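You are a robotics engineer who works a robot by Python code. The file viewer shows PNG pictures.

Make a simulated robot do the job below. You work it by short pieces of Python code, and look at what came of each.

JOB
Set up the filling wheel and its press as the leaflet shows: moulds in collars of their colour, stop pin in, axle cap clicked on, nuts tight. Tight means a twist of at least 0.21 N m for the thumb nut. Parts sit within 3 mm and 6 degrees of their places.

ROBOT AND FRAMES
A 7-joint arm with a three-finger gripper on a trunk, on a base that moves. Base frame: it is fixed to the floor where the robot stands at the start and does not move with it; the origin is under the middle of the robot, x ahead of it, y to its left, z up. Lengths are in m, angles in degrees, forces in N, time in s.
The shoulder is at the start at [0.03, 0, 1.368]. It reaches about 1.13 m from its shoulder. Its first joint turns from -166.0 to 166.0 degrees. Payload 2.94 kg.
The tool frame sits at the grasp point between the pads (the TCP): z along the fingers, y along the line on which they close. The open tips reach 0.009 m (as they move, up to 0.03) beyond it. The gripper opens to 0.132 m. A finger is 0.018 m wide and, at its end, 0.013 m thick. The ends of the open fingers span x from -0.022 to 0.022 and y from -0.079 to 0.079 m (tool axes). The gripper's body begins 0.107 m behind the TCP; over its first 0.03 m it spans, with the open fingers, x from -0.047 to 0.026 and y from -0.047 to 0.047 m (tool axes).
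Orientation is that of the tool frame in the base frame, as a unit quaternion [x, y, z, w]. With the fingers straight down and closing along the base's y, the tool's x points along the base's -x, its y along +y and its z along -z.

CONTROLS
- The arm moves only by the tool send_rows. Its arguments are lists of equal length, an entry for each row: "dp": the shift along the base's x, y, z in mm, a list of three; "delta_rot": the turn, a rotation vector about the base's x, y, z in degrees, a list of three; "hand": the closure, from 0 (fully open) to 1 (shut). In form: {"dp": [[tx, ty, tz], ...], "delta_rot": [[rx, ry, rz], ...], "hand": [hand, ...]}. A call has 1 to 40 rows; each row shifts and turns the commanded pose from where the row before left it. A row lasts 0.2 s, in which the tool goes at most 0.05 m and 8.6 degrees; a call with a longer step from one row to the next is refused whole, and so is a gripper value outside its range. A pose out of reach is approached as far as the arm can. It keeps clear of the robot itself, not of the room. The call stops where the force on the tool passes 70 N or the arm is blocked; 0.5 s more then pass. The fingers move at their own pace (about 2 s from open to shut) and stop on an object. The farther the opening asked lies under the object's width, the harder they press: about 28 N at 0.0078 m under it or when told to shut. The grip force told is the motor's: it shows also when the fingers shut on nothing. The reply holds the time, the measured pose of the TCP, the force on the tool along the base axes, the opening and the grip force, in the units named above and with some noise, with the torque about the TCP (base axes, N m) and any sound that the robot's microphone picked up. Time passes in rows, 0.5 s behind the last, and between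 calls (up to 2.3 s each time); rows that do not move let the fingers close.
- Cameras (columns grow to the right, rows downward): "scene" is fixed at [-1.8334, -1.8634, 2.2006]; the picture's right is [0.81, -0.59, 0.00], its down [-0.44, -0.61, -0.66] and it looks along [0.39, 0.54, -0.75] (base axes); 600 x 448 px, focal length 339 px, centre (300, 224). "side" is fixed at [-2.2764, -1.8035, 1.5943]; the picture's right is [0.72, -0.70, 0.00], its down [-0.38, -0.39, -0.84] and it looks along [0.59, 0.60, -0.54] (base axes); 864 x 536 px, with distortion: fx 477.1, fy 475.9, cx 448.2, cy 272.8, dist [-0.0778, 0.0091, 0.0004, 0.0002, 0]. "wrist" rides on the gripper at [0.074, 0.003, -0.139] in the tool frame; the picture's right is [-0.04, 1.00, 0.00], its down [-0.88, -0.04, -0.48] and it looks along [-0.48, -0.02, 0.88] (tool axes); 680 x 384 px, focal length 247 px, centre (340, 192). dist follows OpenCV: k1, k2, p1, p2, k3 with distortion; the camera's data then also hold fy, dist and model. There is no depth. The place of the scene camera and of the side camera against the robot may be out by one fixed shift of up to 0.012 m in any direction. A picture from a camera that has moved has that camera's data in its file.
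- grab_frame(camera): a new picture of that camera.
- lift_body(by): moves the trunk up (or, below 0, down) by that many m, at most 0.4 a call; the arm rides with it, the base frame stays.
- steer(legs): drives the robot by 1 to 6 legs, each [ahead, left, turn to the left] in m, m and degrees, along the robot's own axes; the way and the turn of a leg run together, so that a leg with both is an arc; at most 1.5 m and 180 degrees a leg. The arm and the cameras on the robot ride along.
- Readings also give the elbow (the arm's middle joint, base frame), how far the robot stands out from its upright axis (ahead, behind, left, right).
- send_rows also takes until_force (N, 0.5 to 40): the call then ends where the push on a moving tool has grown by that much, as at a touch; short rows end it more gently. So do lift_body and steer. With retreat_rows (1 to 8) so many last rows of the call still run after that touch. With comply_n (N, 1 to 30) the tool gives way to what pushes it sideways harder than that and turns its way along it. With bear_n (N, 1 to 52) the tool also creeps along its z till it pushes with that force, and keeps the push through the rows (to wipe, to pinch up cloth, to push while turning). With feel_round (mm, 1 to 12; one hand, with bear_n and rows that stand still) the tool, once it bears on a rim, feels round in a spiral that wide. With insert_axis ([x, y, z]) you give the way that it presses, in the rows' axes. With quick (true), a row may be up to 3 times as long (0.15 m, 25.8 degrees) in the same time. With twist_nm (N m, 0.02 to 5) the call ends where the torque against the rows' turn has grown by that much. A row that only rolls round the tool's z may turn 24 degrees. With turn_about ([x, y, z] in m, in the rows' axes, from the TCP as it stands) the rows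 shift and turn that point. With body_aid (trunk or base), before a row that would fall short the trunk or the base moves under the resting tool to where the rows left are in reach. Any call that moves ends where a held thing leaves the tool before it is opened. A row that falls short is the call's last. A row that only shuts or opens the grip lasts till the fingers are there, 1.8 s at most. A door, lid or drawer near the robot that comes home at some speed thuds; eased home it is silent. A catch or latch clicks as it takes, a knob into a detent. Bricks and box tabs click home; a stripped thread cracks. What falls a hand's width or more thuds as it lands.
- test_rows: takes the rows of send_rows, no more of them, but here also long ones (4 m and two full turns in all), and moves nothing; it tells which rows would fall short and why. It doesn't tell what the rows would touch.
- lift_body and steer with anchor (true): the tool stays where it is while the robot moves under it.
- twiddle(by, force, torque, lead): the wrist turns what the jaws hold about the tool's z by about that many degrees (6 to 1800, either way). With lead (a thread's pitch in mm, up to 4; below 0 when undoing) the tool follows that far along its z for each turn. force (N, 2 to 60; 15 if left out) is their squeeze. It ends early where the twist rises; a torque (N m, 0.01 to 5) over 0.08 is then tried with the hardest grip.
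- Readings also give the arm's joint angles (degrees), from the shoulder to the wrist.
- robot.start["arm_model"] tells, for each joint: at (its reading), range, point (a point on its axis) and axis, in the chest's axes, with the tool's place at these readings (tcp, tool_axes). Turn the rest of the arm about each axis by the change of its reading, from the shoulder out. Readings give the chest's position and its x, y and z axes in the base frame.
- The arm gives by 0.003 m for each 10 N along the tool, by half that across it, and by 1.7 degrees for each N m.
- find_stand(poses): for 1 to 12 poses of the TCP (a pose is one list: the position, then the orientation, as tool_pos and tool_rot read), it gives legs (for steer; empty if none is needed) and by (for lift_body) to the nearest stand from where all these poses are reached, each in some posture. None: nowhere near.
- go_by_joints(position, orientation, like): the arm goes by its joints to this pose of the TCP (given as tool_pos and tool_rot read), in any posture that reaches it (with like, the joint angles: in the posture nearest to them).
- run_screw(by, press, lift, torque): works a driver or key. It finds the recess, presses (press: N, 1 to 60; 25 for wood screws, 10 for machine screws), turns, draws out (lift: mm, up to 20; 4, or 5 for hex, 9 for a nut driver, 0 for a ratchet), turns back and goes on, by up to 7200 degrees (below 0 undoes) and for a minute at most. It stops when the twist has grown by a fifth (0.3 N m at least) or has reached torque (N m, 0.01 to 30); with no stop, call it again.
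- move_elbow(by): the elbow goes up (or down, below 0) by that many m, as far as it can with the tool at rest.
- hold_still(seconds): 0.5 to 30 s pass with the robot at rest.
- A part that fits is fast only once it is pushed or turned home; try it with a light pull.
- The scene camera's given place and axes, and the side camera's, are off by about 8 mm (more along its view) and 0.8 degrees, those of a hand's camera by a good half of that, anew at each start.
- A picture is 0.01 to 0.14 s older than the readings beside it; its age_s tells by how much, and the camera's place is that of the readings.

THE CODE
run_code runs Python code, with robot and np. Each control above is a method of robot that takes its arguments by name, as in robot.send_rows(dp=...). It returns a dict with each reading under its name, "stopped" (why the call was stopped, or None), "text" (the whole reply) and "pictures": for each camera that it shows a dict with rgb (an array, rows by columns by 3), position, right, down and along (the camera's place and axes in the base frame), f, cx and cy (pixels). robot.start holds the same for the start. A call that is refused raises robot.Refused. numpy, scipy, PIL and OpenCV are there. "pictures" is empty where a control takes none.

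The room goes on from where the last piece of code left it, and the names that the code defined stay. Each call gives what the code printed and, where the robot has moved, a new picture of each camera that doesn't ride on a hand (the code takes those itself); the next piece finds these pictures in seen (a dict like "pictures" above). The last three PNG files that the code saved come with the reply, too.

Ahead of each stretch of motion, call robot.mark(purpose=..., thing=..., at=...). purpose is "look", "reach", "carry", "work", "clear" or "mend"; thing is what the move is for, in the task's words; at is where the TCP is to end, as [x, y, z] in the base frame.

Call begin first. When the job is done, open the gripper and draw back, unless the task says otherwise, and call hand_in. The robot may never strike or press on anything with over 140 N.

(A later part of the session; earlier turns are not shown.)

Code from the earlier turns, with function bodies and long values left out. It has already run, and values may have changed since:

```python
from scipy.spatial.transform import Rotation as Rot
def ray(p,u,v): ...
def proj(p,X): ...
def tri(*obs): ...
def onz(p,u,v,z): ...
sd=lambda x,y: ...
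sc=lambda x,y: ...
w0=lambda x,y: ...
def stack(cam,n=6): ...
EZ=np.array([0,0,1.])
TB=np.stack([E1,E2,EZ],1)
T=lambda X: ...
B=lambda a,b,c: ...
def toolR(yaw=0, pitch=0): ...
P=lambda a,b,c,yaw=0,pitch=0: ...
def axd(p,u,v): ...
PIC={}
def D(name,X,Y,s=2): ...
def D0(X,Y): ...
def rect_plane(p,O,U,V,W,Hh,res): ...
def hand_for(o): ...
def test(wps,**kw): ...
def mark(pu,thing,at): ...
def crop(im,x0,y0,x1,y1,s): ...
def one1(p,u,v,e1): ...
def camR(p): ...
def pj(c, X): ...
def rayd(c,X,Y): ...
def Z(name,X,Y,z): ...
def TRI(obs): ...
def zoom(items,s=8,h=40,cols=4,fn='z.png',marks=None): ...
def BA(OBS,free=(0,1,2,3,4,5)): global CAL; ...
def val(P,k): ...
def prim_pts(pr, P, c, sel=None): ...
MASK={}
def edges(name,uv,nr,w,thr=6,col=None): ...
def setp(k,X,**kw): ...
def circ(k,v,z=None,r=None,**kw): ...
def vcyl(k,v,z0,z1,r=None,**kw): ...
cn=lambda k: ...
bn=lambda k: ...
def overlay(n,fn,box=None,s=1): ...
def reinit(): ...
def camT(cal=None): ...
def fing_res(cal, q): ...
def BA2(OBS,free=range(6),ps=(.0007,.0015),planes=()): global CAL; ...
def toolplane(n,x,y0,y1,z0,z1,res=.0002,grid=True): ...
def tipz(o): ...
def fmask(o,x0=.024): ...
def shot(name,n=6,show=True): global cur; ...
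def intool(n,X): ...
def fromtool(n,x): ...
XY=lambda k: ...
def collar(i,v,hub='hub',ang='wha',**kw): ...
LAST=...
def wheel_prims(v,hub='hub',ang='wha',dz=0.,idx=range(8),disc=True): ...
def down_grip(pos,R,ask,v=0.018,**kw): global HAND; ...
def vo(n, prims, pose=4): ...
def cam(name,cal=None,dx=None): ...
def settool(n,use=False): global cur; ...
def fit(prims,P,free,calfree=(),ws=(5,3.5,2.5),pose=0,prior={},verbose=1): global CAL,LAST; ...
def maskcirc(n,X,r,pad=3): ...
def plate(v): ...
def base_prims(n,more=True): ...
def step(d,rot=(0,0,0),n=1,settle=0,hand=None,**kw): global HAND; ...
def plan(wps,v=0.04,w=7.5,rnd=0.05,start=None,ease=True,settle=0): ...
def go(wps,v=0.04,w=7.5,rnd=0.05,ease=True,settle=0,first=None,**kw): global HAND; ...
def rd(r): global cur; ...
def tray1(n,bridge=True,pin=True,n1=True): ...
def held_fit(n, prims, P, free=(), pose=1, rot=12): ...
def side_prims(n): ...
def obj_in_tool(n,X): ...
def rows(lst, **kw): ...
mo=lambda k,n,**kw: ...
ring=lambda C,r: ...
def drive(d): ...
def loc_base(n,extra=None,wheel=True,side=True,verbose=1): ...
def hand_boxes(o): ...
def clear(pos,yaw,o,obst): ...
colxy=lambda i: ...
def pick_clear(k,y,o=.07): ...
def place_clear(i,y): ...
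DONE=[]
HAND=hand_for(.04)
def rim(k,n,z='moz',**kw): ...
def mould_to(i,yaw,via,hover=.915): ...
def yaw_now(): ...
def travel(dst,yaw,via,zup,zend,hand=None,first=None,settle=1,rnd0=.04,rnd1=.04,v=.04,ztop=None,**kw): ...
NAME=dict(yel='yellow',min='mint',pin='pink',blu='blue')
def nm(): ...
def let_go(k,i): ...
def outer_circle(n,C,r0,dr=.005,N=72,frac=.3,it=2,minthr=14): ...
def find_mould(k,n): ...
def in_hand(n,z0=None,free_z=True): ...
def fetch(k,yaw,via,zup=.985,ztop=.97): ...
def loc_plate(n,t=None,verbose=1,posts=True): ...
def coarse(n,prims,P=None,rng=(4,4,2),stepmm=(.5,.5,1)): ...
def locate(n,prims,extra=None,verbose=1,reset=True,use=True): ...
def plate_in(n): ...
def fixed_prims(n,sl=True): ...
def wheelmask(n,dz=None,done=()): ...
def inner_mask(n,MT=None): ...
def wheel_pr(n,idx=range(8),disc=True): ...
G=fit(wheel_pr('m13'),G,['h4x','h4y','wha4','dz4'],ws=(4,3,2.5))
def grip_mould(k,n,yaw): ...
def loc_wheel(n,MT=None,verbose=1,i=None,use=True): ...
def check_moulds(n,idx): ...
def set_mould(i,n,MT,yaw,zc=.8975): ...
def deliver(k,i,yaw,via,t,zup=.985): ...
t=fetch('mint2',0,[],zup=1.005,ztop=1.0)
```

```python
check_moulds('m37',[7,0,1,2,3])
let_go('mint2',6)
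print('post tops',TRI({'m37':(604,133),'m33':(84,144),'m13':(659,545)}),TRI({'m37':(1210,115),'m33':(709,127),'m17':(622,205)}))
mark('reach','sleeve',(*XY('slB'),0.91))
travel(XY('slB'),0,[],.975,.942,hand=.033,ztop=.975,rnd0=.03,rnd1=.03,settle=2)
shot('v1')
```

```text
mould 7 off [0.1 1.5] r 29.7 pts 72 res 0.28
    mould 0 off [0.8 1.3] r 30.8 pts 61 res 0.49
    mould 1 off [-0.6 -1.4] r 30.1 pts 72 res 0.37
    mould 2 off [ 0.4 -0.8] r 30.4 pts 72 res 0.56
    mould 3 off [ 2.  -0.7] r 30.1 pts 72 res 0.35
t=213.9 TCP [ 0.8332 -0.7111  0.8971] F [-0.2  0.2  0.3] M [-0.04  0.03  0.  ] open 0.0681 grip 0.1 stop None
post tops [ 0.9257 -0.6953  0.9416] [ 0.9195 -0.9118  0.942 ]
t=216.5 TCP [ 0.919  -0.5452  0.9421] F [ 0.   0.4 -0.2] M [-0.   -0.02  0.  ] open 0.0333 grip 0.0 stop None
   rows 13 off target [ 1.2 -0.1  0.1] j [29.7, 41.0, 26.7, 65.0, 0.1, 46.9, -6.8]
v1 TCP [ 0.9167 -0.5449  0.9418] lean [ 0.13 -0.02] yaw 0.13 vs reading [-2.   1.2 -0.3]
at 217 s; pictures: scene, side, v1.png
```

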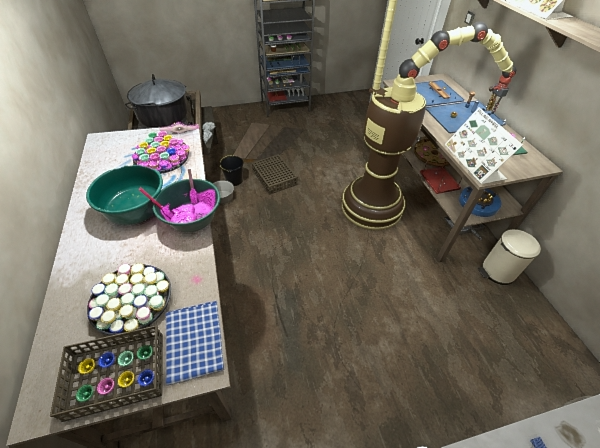

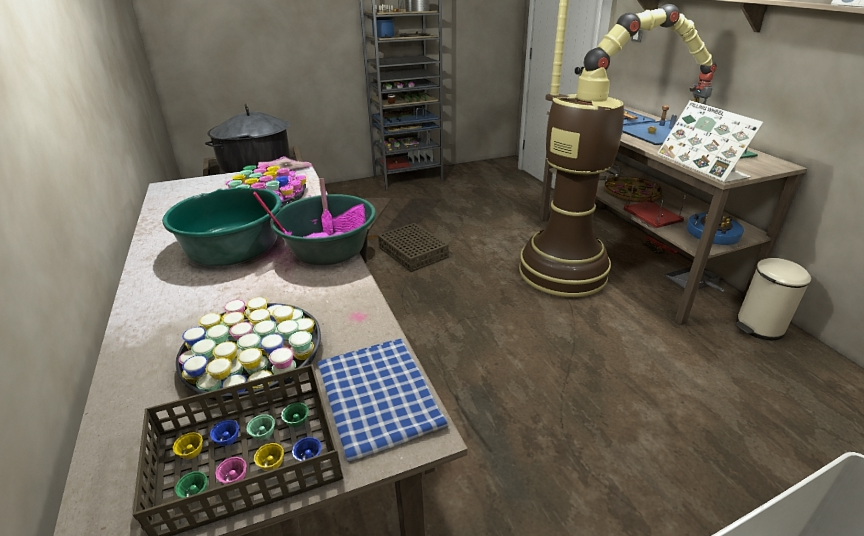

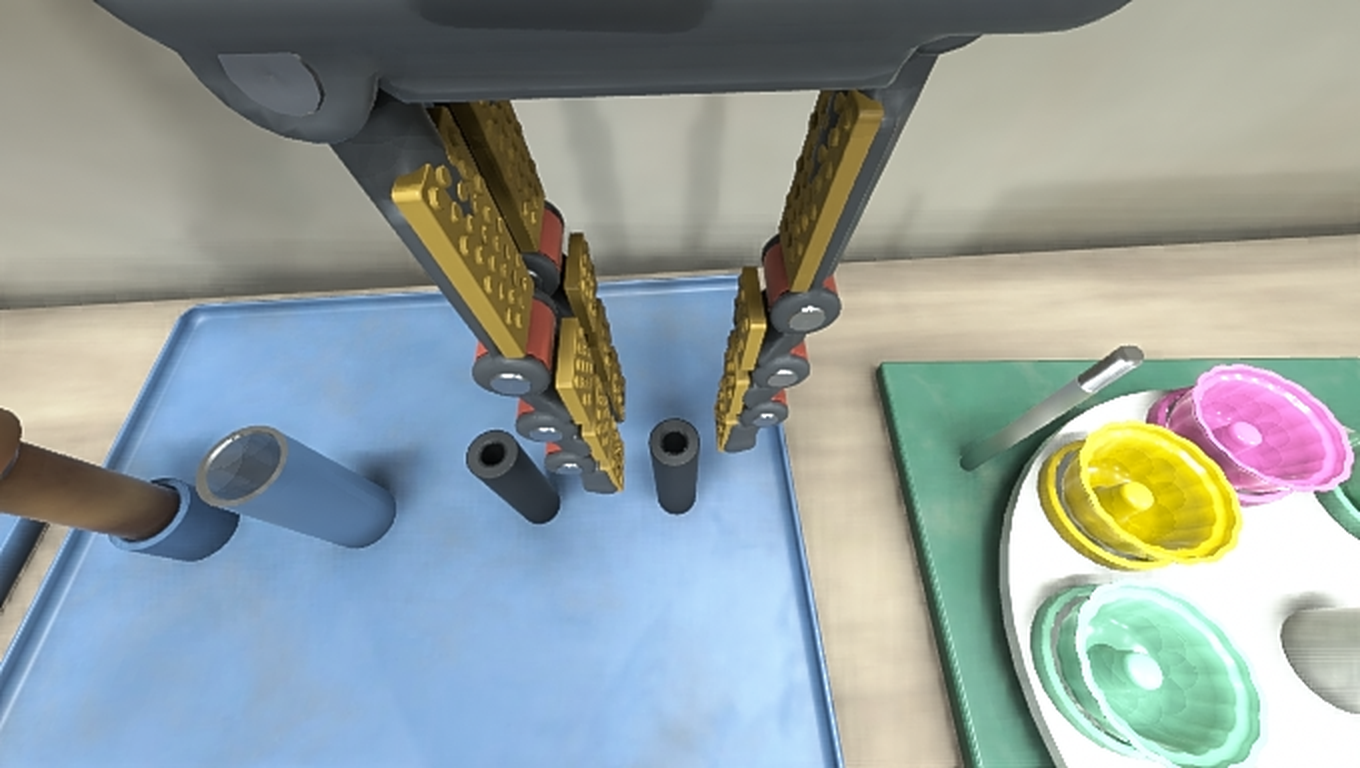

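```python
def sl_prims(n,ks=('slA','slB')):
    v=[n];pr=[]
    for k in ks: pr+=[circ(k,v,z='slz',r='slr',n=24,side='far',lim=-.2),circ(k,v,z='slz',r='slri',n=12),vcyl(k,v,.83,.89,r='slr'),circ(k,v,z='slb',r='slr',side='near',lim=.3,n=24)]
    return pr
G['slb']=.8255
n='v1';locate(n,sl_prims(n)+[vcyl('spr',[n],.83,.9),vcyl('pL',[n],.84,.93,r='pRr')]+plate_in(n)[:0])
G=fit(sl_prims('v1')+sl_prims('m37'),G,['slb'],ws=(3,2.5))
def fine_grip(name,prims_of,X,zt,yaw,ask,tol=.6,v=.016,off=(0,0)):
    # lower round the thing, look, trim, shut
    global HAND
    go([((X[0],X[1],zt),toolR(yaw))],v=v,settle=1)
    shot(name,show=False);locate(name,prims_of(name));tt=intool(name,X);print('    thing in tool',(tt*1000).round(2))
    d=PIC[name]['TR']@np.array([tt[0]-off[0],tt[1]-off[1],0])*1000;d[2]=(zt-PIC[name]['TP'][2])*1000
    if np.abs(d).max()>5: return None
    dp=[[float(x) for x in TB@d],[0,0,0]] if np.abs(d).max()>tol else [];hh=[HAND]*len(dp);HAND=hand_for(ask)
    return rd(robot.send_rows(dp=dp+[[0,0,0]],delta_rot=[[0,0,0]]*(len(dp)+1),hand=hh+[HAND]))
fine_grip('v2',lambda n:sl_prims(n)+[vcyl('spr',[n],.83,.9),vcyl('pL',[n],.84,.93,r='pRr')],(*XY('slB'),G['slz']),.909,0,.0125)
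shot('v3',show=False);n='v3';locate(n,sl_prims(n,['slA'])+[vcyl('spr',[n],.83,.9),vcyl('pL',[n],.84,.93,r='pRr')])
def tube_in_hand(n,zt,zb,r,ri,top=True,verbose=1):
    global G
    m0=MASK[n];MASK[n]=m0*0;X=fromtool(n,(0,.0003,zt));Y=fromtool(n,(0,.0003,zb));Q=dict(G);Q.update(tx=X[0],ty=X[1],tz=X[2],bx=Y[0],by=Y[1],bz=Y[2],tr=r,tri=ri)
    pt=[circ('t',[n],r='tri',n=20),circ('t',[n],side='far',lim=.55,n=40)];Q0=coarse(n,pt,Q,rng=(3,2,0));Q['tx']-=Q0[0];Q['ty']-=Q0[1]
    pb=[circ('b',[n],r='tr',side='near',lim=0.05,n=48),vcyl('b',[n],Y[2]+.002,Y[2]+.015,r='tr',n=5)];Q0=coarse(n,pb,Q,rng=(3,2,0));Q['bx']-=Q0[0];Q['by']-=Q0[1]
    Q=fit(pt+pb,Q,['tx','ty','bx','by'],ws=(3,2.5),verbose=0);MASK[n]=m0
    a=intool(n,[Q['tx'],Q['ty'],Q['tz']]);b=intool(n,[Q['bx'],Q['by'],Q['bz']]);print('    top in tool',(a*1000).round(2),'bottom',(b*1000).round(2),'tilt',np.degrees((b-a)[:2]/(b-a)[2]).round(2));return a,b
zt=PIC[n]['TP'][2]-G['slz'];zb=PIC[n]['TP'][2]-G['slb'];ta,tb=tube_in_hand(n,zt,zb,G['slr'],G['slri'])
zoom([('v2',670,440),('v3',670,440)],s=7,h=45,cols=2,marks=LAST)
```

```text
points 135, rms 0.39
{'v1': [1.55, 1.02, -0.26, 0.01, 0.02, 0.05]}
v1 located TCP [ 0.9182 -0.5437  0.9416] lean [ 0.12 -0.01] yaw 0.18
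slb=0.8253(0.1)
points 193, rms 0.97
t=218.0 TCP [ 0.9167 -0.5456  0.9094] F [0.3 0.7 0. ] M [ 0.02 -0.01  0.  ] open 0.0333 grip 0.1 stop None
   rows 6 off target [-1.1 -0.5  0.4] j [29.8, 43.6, 27.4, 63.9, 0.2, 44.9, -6.7]
v2 TCP [ 0.9159 -0.5461  0.9095] lean [-0.11  0.04] yaw -0.23 vs reading [-0.9 -0.2  0.1]
points 133, rms 0.51
{'v2': [0.73, 0.79, -0.24, 0.01, 0.03, 0.13]}
v2 located TCP [ 0.9166 -0.5451  0.9092] lean [-0.14  0.06] yaw -0.10
    thing in tool [-1.21  0.01  8.67]
t=220.1 TCP [ 0.9193 -0.5462  0.9103] F [-0.1 -0.1  0. ] M [ 0.01  0.04 -0.04] open 0.0191 grip 16.4 stop None
v3 TCP [ 0.9182 -0.5441  0.9095] lean [-0.21  0.13] yaw -0.24 vs reading [-0.2  2.3 -0.8]
points 91, rms 0.49
{'v3': [0.39, -0.8, -0.33, -0.03, 0.03, 0.11]}
v3 located TCP [ 0.9185 -0.5448  0.9091] lean [-0.23  0.1 ] yaw -0.13
    top in tool [0.14 0.65 8.57] bottom [-0.39 -0.37 83.82] tilt [-0.41 -0.78]
at 220 s; pictures: scene, side, z.png
```

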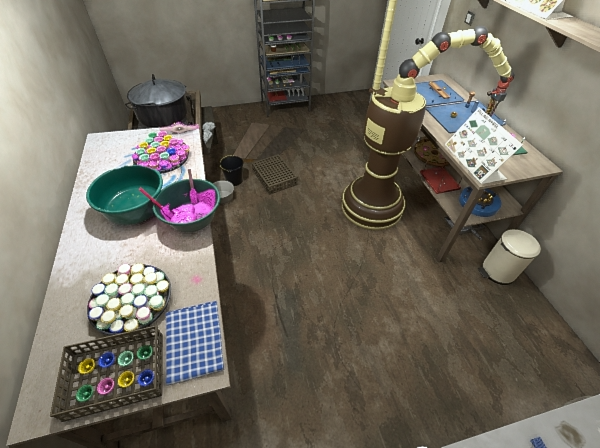

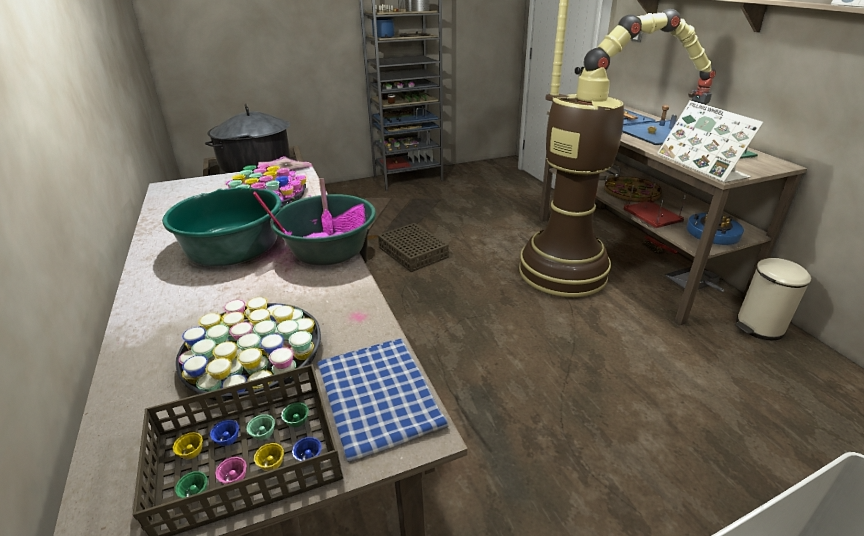

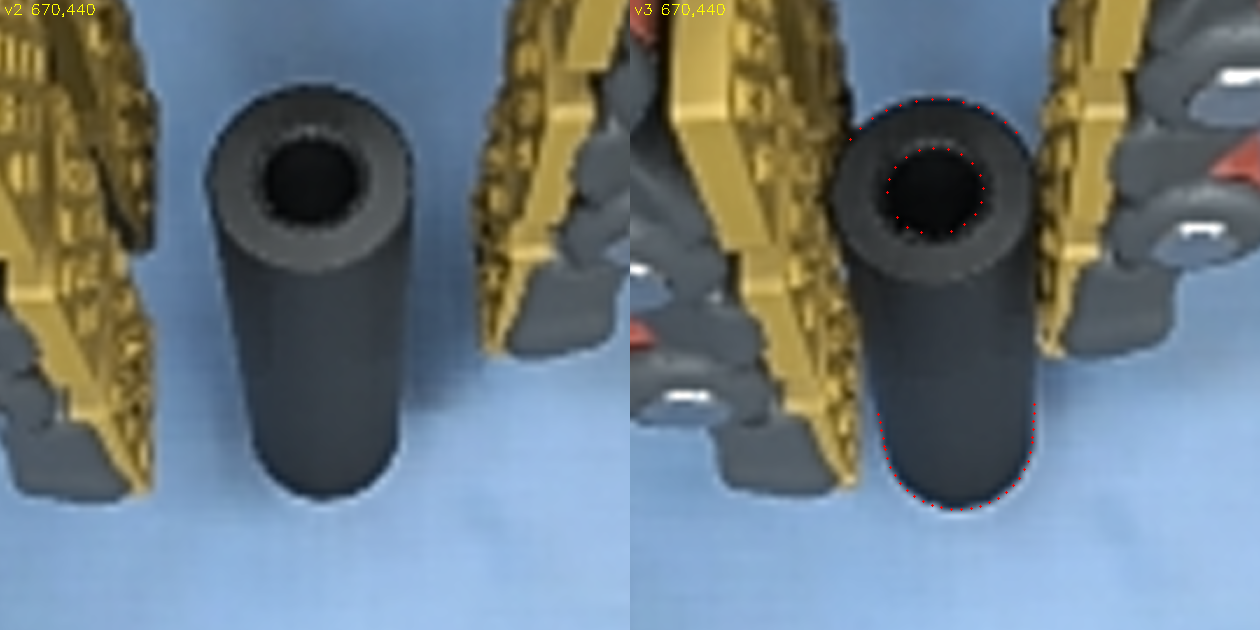

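```python
mark('carry','sleeve',(*XY('pR'),0.918))
travel(XY('pR'),0,[],1.06,1.036,rnd0=.06,rnd1=.015,settle=3,v=.035)
shot('v4')
```

```text
t=224.6 TCP [ 0.9202 -0.9138  1.0351] F [ 0.1 -0.2 -0.2] M [ 0.02 -0.01 -0.03] open 0.0191 grip 16.9 stop None
   rows 22 off target [ 0.7 -1.8 -0.9] j [55.5, 61.5, 8.7, 36.9, -0.1, 72.3, -32.3]
v4 TCP [ 0.9216 -0.9134  1.036 ] lean [ 0.03 -0.13] yaw -0.14 vs reading [ 1.4 -0.1  0.9]
at 225 s; pictures: scene, side, v4.png
```

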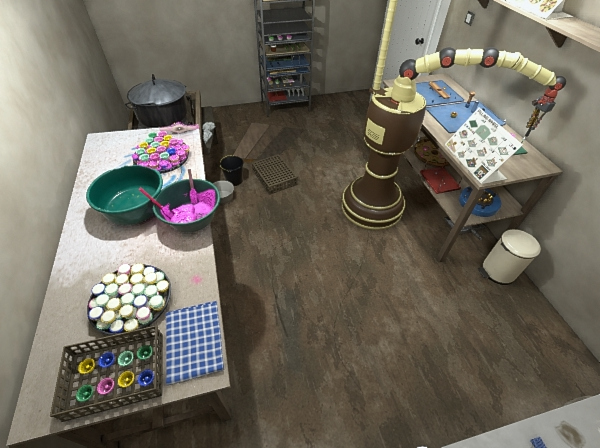

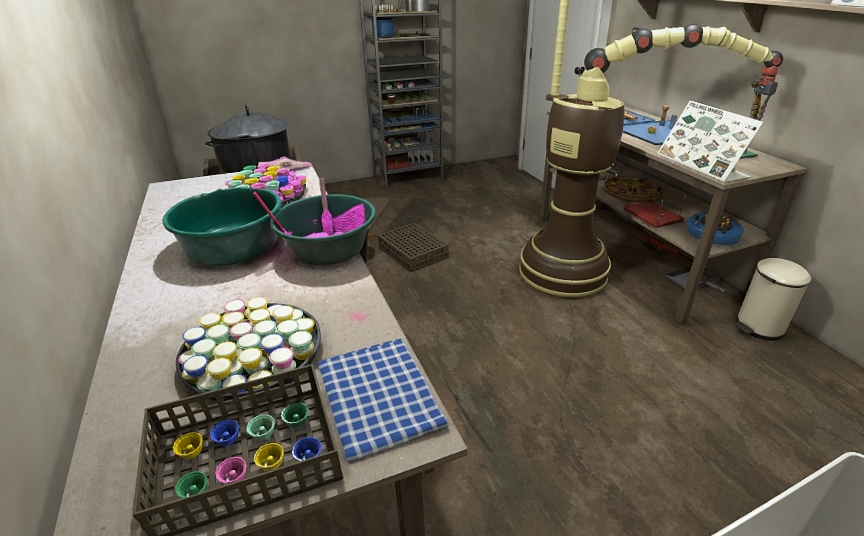

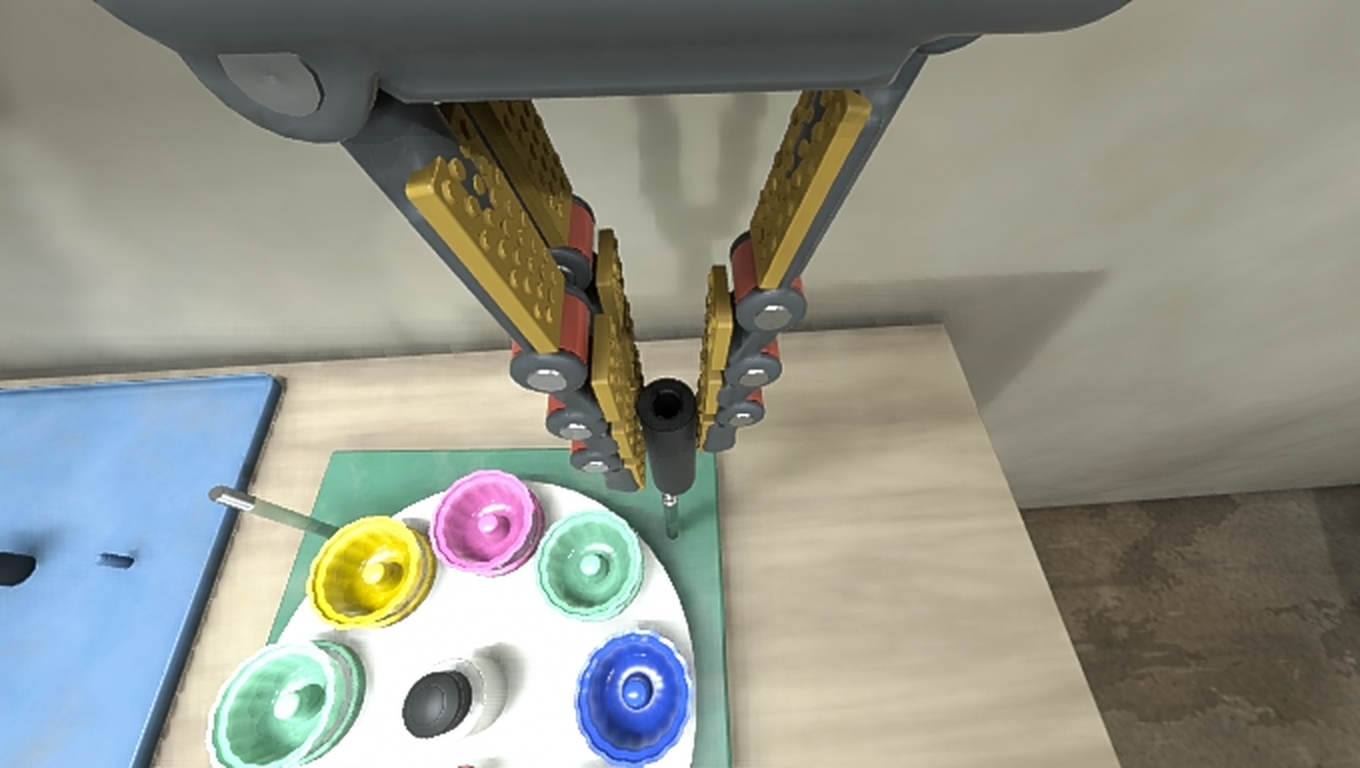

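```python
def loc_top(n,held=None,verbose=1,extra=[]):
    ex=wheelmask(n,done=DONE)
    if held is not None: ex|=held
    v=[n];pr=plate_in(n)+[vcyl('pR',v,.84,.93,n=14),vcyl('pL',v,.84,.93,r='pRr',n=14),circ('pR',v,z='plz',side='near',lim=.3,n=16),circ('pL',v,z='plz',r='pRr',side='near',lim=.3,n=16)]+extra
    locate(n,pr,ex,verbose)
def tubemask(n,a,b,r): return maskcirc(n,[fromtool(n,a),fromtool(n,b)],r,2)
n='v4';loc_top(n,tubemask(n,ta,tb,.0102),2);L0=LAST[n];ta,tb=tube_in_hand(n,zt,zb,G['slr'],G['slri']);LAST[n]+=L0
def align(n,a,b,tgt,drop,gain=1.,level=True,bias=(0,0),settle=1,**kw):
    A=fromtool(n,a);Bb=fromtool(n,b);ax=(Bb-A)/np.linalg.norm(Bb-A);rv=np.cross(ax,-EZ)*level
    Bn=PIC[n]['TP']+Rot.from_rotvec(rv).apply(Bb-PIC[n]['TP']);d=(np.array(tgt)-Bn[:2])*1000*gain+bias
    print('    end at',Bb,'off',((Bb[:2]-tgt)*1000).round(2),'lean',np.degrees(ax[:2]).round(2),'-> shift',d.round(2),'rot',np.degrees(rv).round(2))
    return rows([((d[0],d[1],-drop),2,np.degrees(rv)),((0,0,0),settle)] if settle else [((d[0],d[1],-drop),2,np.degrees(rv))],**kw)
zoom([(n,670,460)],s=8,h=50,cols=1,marks=LAST,fn='z1.png')
align(n,ta,tb,XY('pR'),6)
n='v5';shot(n,show=False);loc_top(n,tubemask(n,ta,tb,.0102));ta,tb=tube_in_hand(n,zt,zb,G['slr'],G['slri']);X=fromtool(n,tb);print(X,(X[:2]-XY('pR'))*1000,fromtool(n,ta))
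```

```text
plF/v4:21:0.52 plR/v4:25:1.04 plL/v4:13:0.40 pRV/v4:23:1.32 pLV/v4:23:0.42 pR/v4:7:0.95
{'v4': [-0.53, -1.0, 1.94, -0.03, 0.03, 0.02]}
v4 located TCP [ 0.921  -0.9144  1.0379] lean [ 0.   -0.16] yaw -0.12
    top in tool [0.21 0.8  8.57] bottom [-0.4  -0.38 83.82] tilt [-0.46 -0.9 ]
    end at [ 0.9214 -0.915   0.9541] off [ 1.83 -2.99] lean [ 0.46 -1.06] -> shift [-1.16  1.44] rot [ 1.06  0.46 -0.  ]
t=226.0 TCP [ 0.9182 -0.912   1.0293] F [ 0.4  0.5 -1.2] M [ 0.01  0.   -0.04] open 0.0191 grip 17.1 stop None
v5 TCP [ 0.918 -0.911  1.03 ] lean [-0.26  1.  ] yaw -0.23 vs reading [0.2 0.9 0.7]
points 88, rms 0.58
{'v5': [0.54, -0.63, 0.43, 0.02, -0.0, -0.0]}
v5 located TCP [ 0.9185 -0.9116  1.0304] lean [-0.26  1.02] yaw -0.23
    top in tool [0.2  0.82 8.58] bottom [-0.47 -0.46 83.8 ] tilt [-0.51 -0.97]
[ 0.9186 -0.9106  0.9466] [-0.9579  1.4338] [ 0.9183 -0.9107  1.0219]
at 226 s; pictures: scene, side, z1.png
```

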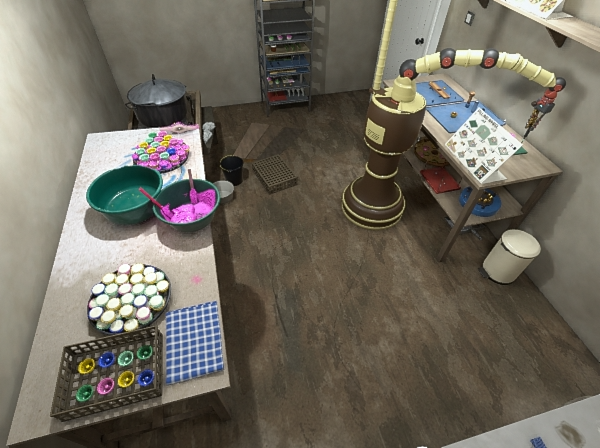

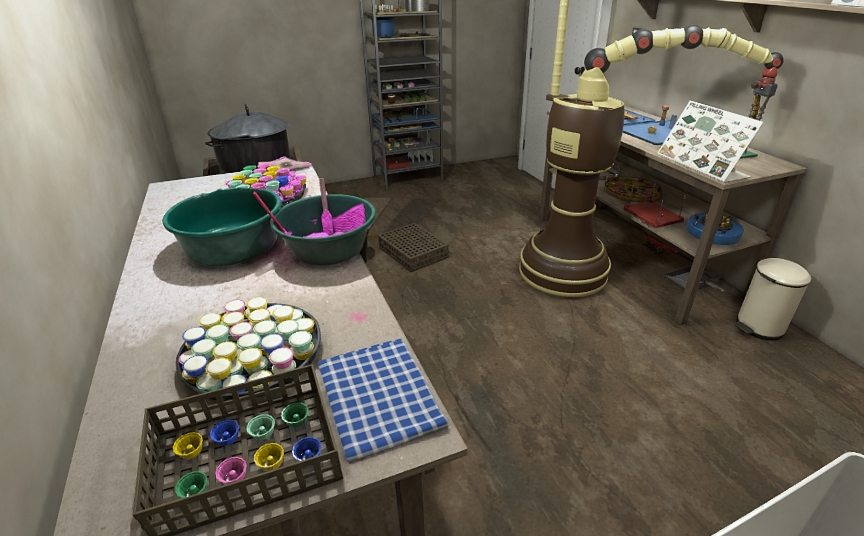

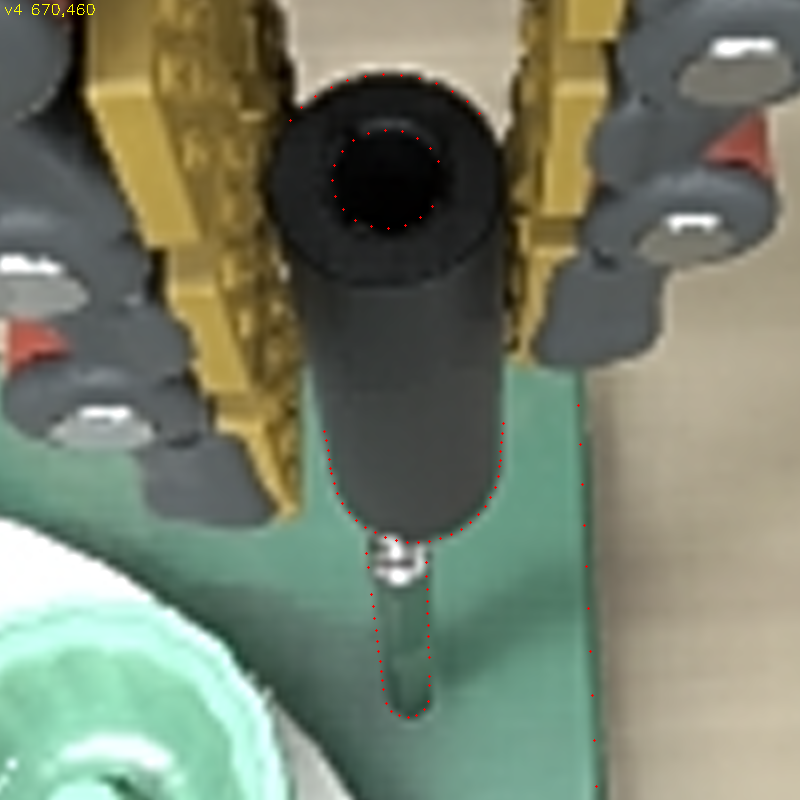

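```python
mark('carry','sleeve',(*XY('pR'),0.918))
rows([((0.9,-1.3,-1.5),1),((0,0,-3),2),((0.1,-0.1,-16),4),((0.5,-0.5,-94),19)],until_force=4)
n='v6';shot(n)
```

```text
t=232.0 TCP [ 0.9203 -0.9127  0.9187] F [-0.8  3.1  1.3] M [ 0.01  0.03 -0.01] open 0.0191 grip 17.2 stop stopped in row 26: the force on the tool changed by as much as was asked; the commanded pose now lies on the row's line, as far along as the tool got
v6 TCP [ 0.9191 -0.9128  0.9204] lean [-0.26  0.93] yaw -0.11 vs reading [-1.2  0.4  1.7]
at 232 s; pictures: scene, side, v6.png
```

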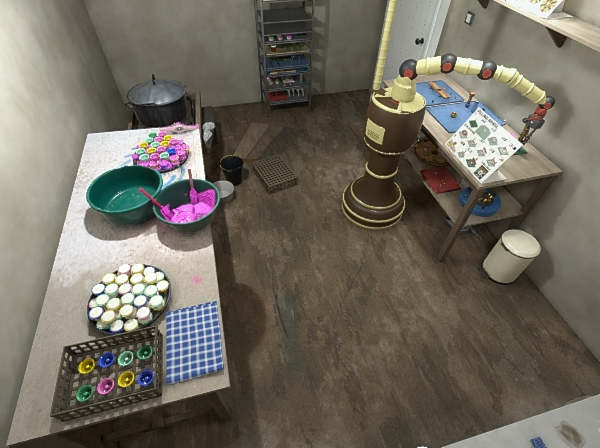

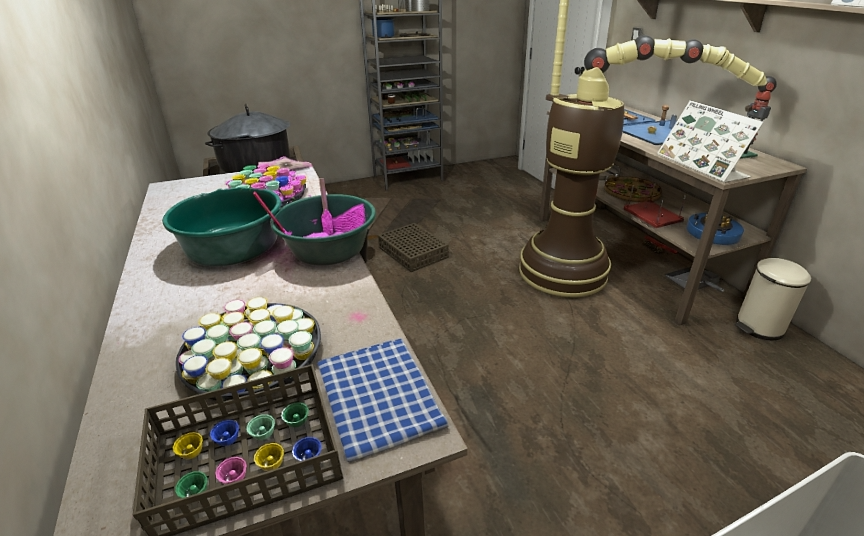

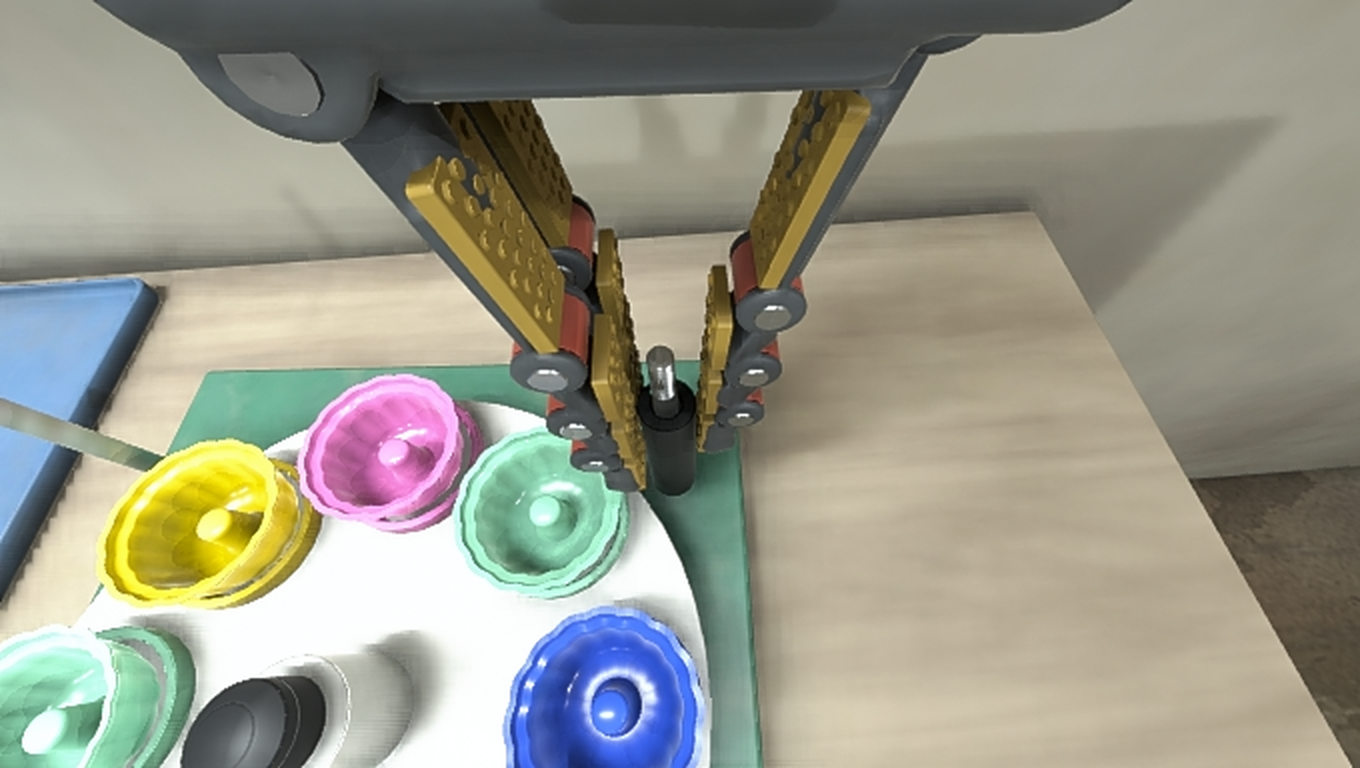

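```python
mark('clear','sleeve',(*XY('pR'),1.0));step((0,0.5,-.5),hand=hand_for(.033))
mark('reach','sleeve',(*XY('slA'),0.909))
travel(XY('slA'),0,[],1.015,.942,ztop=.99,rnd0=.035,rnd1=.04,settle=2)
n='v7';shot(n,show=False);pf=lambda n:sl_prims(n,['slA'])+[vcyl('spr',[n],.83,.9),vcyl('pL',[n],.84,.93,r='pRr')]
locate(n,pf(n));tt=intool(n,(*XY('slA'),G['slz']));print(tt)
assert np.abs(tt[:2]).max()<.005
r=fine_grip('v8',pf,(*XY('slA'),G['slz']),.909,0,.0125)
shot('v9',show=False);n='v9';locate(n,[vcyl('spr',[n],.83,.9),circ('spr',[n],side='far',n=24),vcyl('pL',[n],.84,.93,r='pRr')]+sl_prims(n,['slA']))
zt=PIC[n]['TP'][2]-G['slz'];zb=PIC[n]['TP'][2]-G['slb'];ta,tb=tube_in_hand(n,zt,zb,G['slr'],G['slri'])
zoom([('v8',670,440),('v9',670,440)],s=7,h=45,cols=2,marks=LAST)
```

```text
t=232.9 TCP [ 0.9197 -0.9126  0.9178] F [-0.6 -0.2  0.5] M [ 0.04 -0.04 -0.01] open 0.0329 grip 0.0 stop None
t=237.8 TCP [ 0.9157 -0.4748  0.9429] F [ 0.  -0.1  0. ] M [-0.01 -0.01  0.03] open 0.0329 grip 0.0 stop None
   rows 20 off target [-0.2  0.4  0.9] j [23.9, 40.0, 27.3, 66.0, -0.2, 46.5, -0.6]
v7 TCP [ 0.9165 -0.4748  0.9419] lean [ 0.02 -0.23] yaw -0.19 vs reading [ 0.8 -0.4 -1. ]
points 90, rms 0.46
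{'v7': [-0.56, 0.94, 0.07, 0.02, 0.02, 0.11]}
v7 located TCP [ 0.9159 -0.4737  0.942 ] lean [-0.   -0.21] yaw -0.08
[ 0.     -0.0014  0.0414]
t=239.1 TCP [ 0.9156 -0.4758  0.9106] F [ 0.3 -0.3  0.1] M [ 0.02 -0.02 -0.02] open 0.0329 grip 0.0 stop None
   rows 6 off target [-0.3 -0.6  1.6] j [24.2, 42.7, 28.0, 64.8, 0.6, 44.3, -2.0]
v8 TCP [ 0.9158 -0.4753  0.9097] lean [0.01 0.39] yaw 0.30 vs reading [ 0.4  0.3 -0.9]
points 86, rms 0.47
{'v8': [0.3, -0.22, 0.12, 0.0, 0.02, 0.15]}
v8 located TCP [ 0.9161 -0.4754  0.9098] lean [-0.01  0.4 ] yaw 0.45
    thing in tool [0.16 0.11 9.19]
t=241.0 TCP [ 0.9156 -0.4761  0.9078] F [ 0.2 -0.1  0.2] M [-0.03  0.03 -0.02] open 0.0191 grip 16.3 stop None
v9 TCP [ 0.9161 -0.4755  0.9094] lean [-0.08  0.39] yaw 0.32 vs reading [0.7 0.3 1.6]
points 79, rms 0.42
{'v9': [-0.7, -0.39, 0.13, -0.02, 0.02, 0.12]}
v9 located TCP [ 0.9154 -0.4758  0.9095] lean [-0.1   0.37] yaw 0.45
    top in tool [-0.34  0.63  8.99] bottom [-0.58  0.13 84.24] tilt [-0.19 -0.38]
at 241 s; pictures: scene, side, z.png
```

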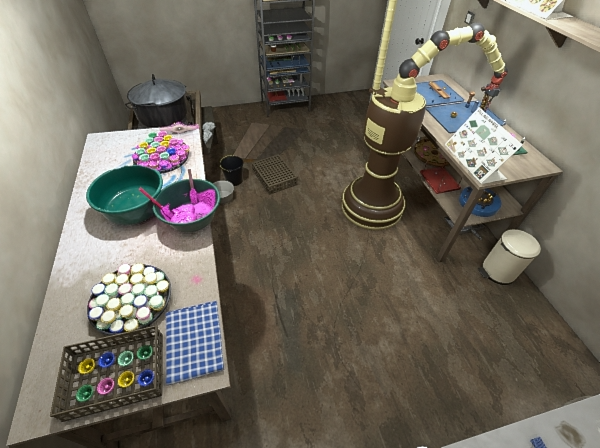

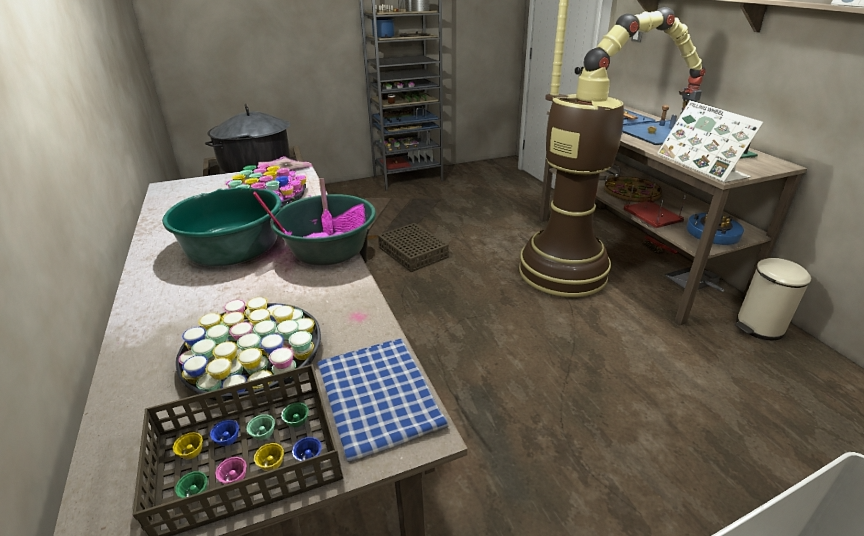

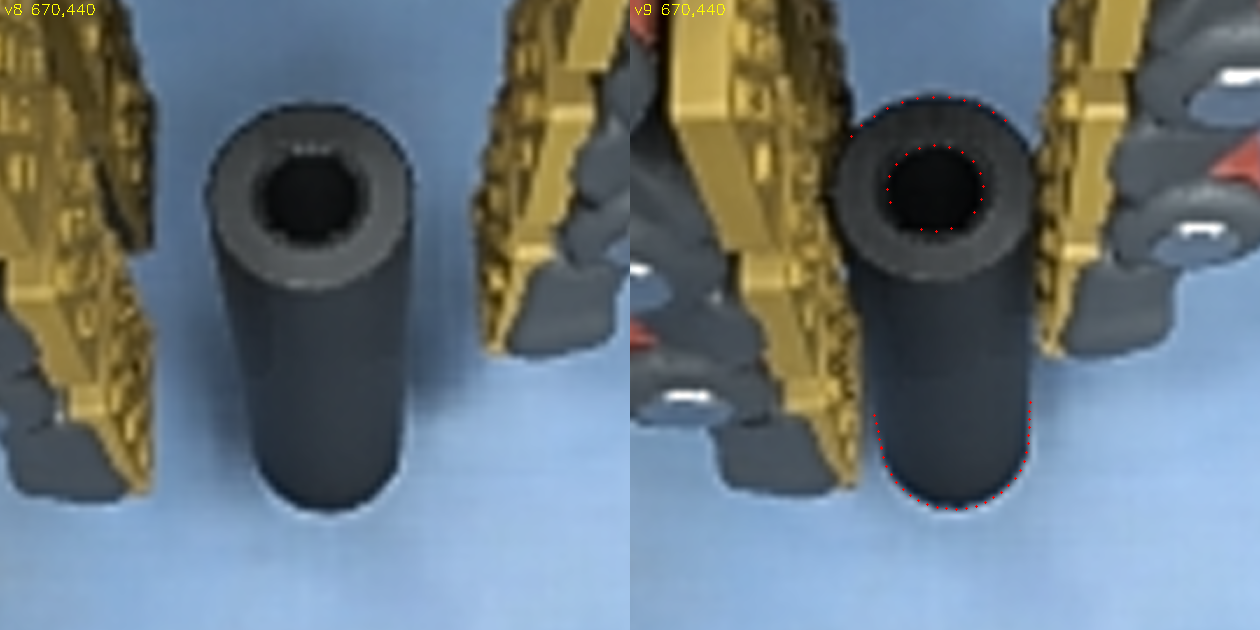

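```python
mark('carry','sleeve',(*XY('pL'),0.918))
travel(XY('pL')-[.0005,0],0,[],1.058,1.036,rnd0=.06,rnd1=.015,settle=3,v=.035)
n='v10';shot(n,show=False);loc_top(n,tubemask(n,ta,tb,.0102)|maskcirc(n,[(*XY('pR'),.834),(*XY('pR'),.91)],.0102),2);ta,tb=tube_in_hand(n,zt,zb,G['slr'],G['slri'])
align(n,ta,tb,XY('pL'),6,gain=.65)
n='v11';shot(n);loc_top(n,tubemask(n,ta,tb,.0102)|maskcirc(n,[(*XY('pR'),.834),(*XY('pR'),.91)],.0102),2);L0=LAST[n];ta,tb=tube_in_hand(n,zt,zb,G['slr'],G['slri']);LAST[n]+=L0;X=fromtool(n,tb);print(X,(X[:2]-XY('pL'))*1000,fromtool(n,ta))
zoom([(n,670,460)],s=8,h=50,cols=1,marks=LAST,fn='z1.png')
```

```text
t=244.7 TCP [ 0.926  -0.6958  1.0345] F [0.1 0.2 0. ] M [ 0.01 -0.02 -0.02] open 0.0191 grip 16.1 stop None
   rows 18 off target [ 0.4 -0.9 -1.5] j [41.0, 41.6, 20.3, 58.8, -0.2, 58.9, -17.8]
v10 TCP [ 0.927  -0.6951  1.0362] lean [ 0.  -0.2] yaw -0.11 vs reading [1.2 0.2 1.7]
plF/v10:26:0.62 plR/v10:10:0.12 plL/v10:21:0.46 pRV/v10:3:1.23 pLV/v10:19:0.83 pL/v10:7:0.68
{'v10': [-0.73, 0.53, 0.06, -0.0, 0.02, -0.02]}
v10 located TCP [ 0.9263 -0.6946  1.0362] lean [-0.01 -0.2 ] yaw -0.13
    top in tool [-0.36  0.64  8.98] bottom [-0.78  0.22 84.24] tilt [-0.32 -0.32]
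    end at [ 0.927  -0.6947  0.952 ] off [0.95 0.24] lean [ 0.3  -0.52] -> shift [-0.33 -0.65] rot [ 0.52  0.3  -0.  ]
t=245.5 TCP [ 0.9258 -0.6959  1.0279] F [ 0.1 -0.7 -1.1] M [-0.01  0.02  0.02] open 0.0191 grip 16.4 stop None
v11 TCP [ 0.9258 -0.6952  1.0308] lean [0.1  0.43] yaw -0.22 vs reading [0.3 0.7 2.9]
plF/v11:26:0.51 plR/v11:10:0.17 plL/v11:21:0.74 pRV/v11:4:1.48 pLV/v11:19:0.63 pL/v11:7:0.43
{'v11': [-0.25, 0.12, -0.59, -0.03, 0.02, 0.03]}
v11 located TCP [ 0.9255 -0.6951  1.0302] lean [0.08 0.4 ] yaw -0.19
    top in tool [-0.34  0.68  8.99] bottom [-0.75  0.17 84.24] tilt [-0.32 -0.38]
[ 0.9264 -0.6943  0.9459] [0.3325 0.5688] [ 0.9259 -0.6943  1.0212]
at 246 s; pictures: scene, side, v11.png, z1.png
```

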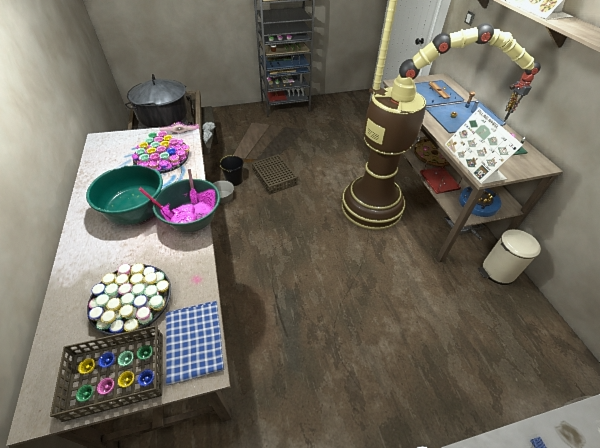

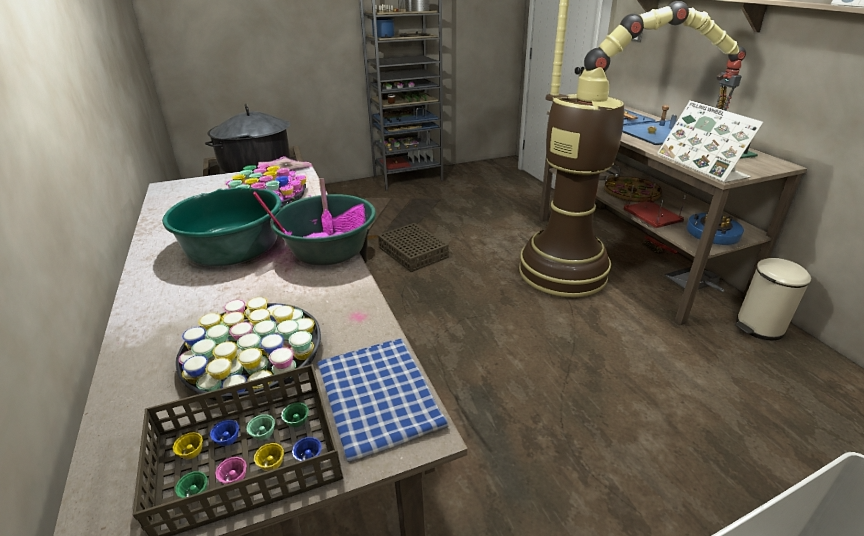

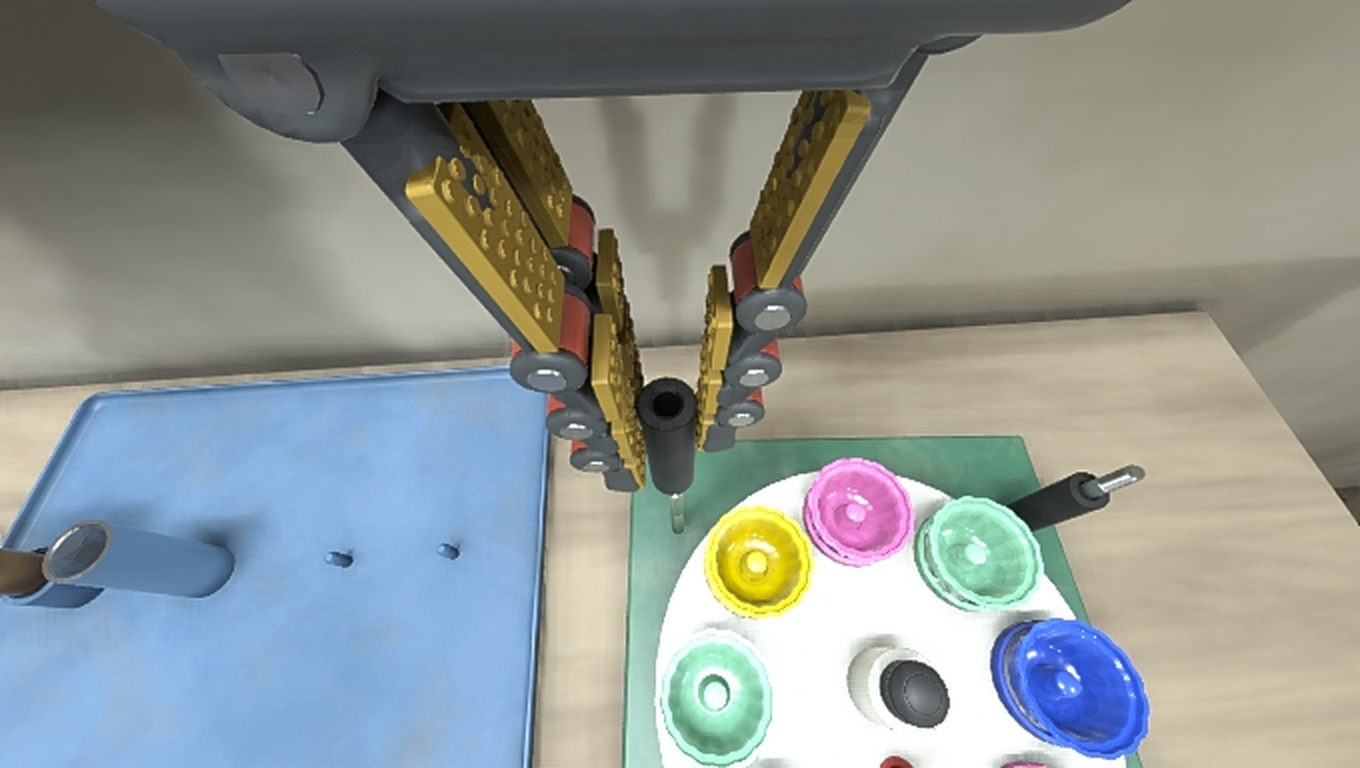

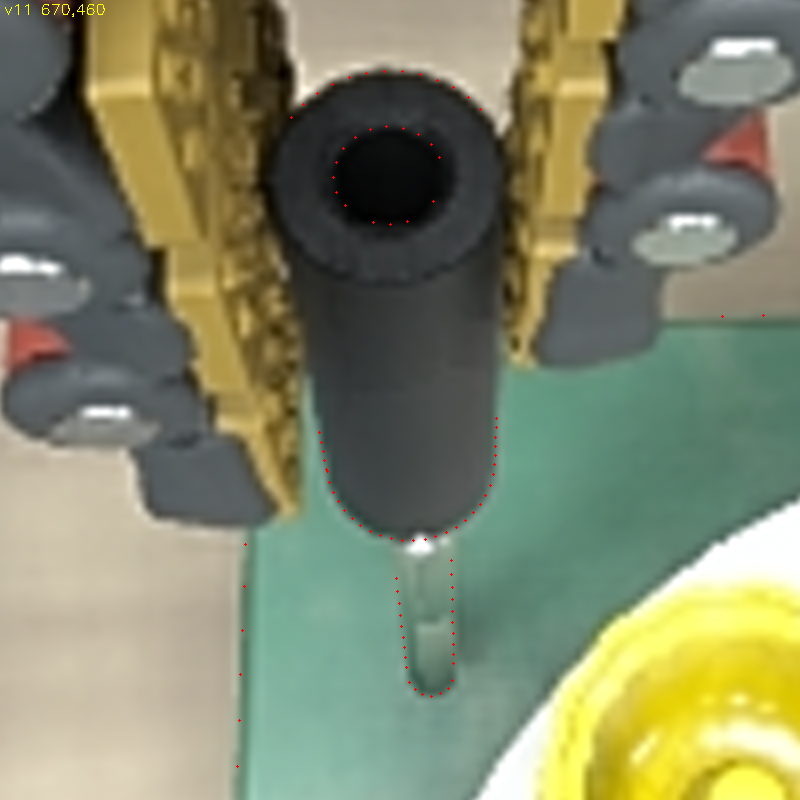

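```python
r=rows([((-0.3,-0.45,-1.5),1),((0,0,-3),2),((0,0,-16),4),((0.2,-0.1,-93.5),19)],until_force=4)
if abs(r['tool_pos'][2]-.9185)<.003:
    shot('v12',show=False);zoom([('v12',670,440)],s=5,h=60,cols=1,fn='z1.png')
    mark('clear','sleeve',(*XY('pL'),1.0));step((0,0,-.5),hand=hand_for(.033))
    ub=(XY('bh1')-XY('bh2'));ub/=np.linalg.norm(ub);YB=np.degrees(np.arctan2(ub[1],ub[0]))-180;BG=XY('bh')+.025*ub;print(BG,YB)
    mark('reach','bridge',(*BG,0.868))
    travel(BG,YB,[(0.82,-0.40,1.01)],1.01,.90,hand=.068,ztop=.97,rnd0=.035,rnd1=.05,settle=2)
    shot('b1')
```

```text
t=251.5 TCP [ 0.9251 -0.697   0.9194] F [0.3 0.  1.6] M [ 0.02 -0.02  0.03] open 0.0191 grip 16.9 stop stopped in row 26: the force on the tool changed by as much as was asked; the commanded pose now lies on the row's line, as far along as the tool got
v12 TCP [ 0.925  -0.6964  0.9187] lean [0.08 0.31] yaw -0.16 vs reading [ 0.2  0.7 -0.7]
t=252.5 TCP [ 0.9249 -0.6955  0.9178] F [ 0.4 -0.4 -0.2] M [ 0.01 -0.03  0.02] open 0.0332 grip 0.0 stop None
[ 0.8012 -0.021 ] -88.46627501099073
t=258.6 TCP [ 0.8    -0.0228  0.9029] F [ 0.1 -0.2 -0.2] M [ 0.03 -0.04  0.02] open 0.0687 grip 0.1 stop None
   rows 27 off target [-1.2 -1.8  2.9] j [-13.8, 48.5, 25.0, 58.5, 0.4, 47.9, 125.3]
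b1 TCP [ 0.8011 -0.022   0.9032] lean [-0.31  0.03] yaw -88.66 vs reading [1.3 0.4 0.3]
at 259 s; pictures: scene, side, z1.png, b1.png
```

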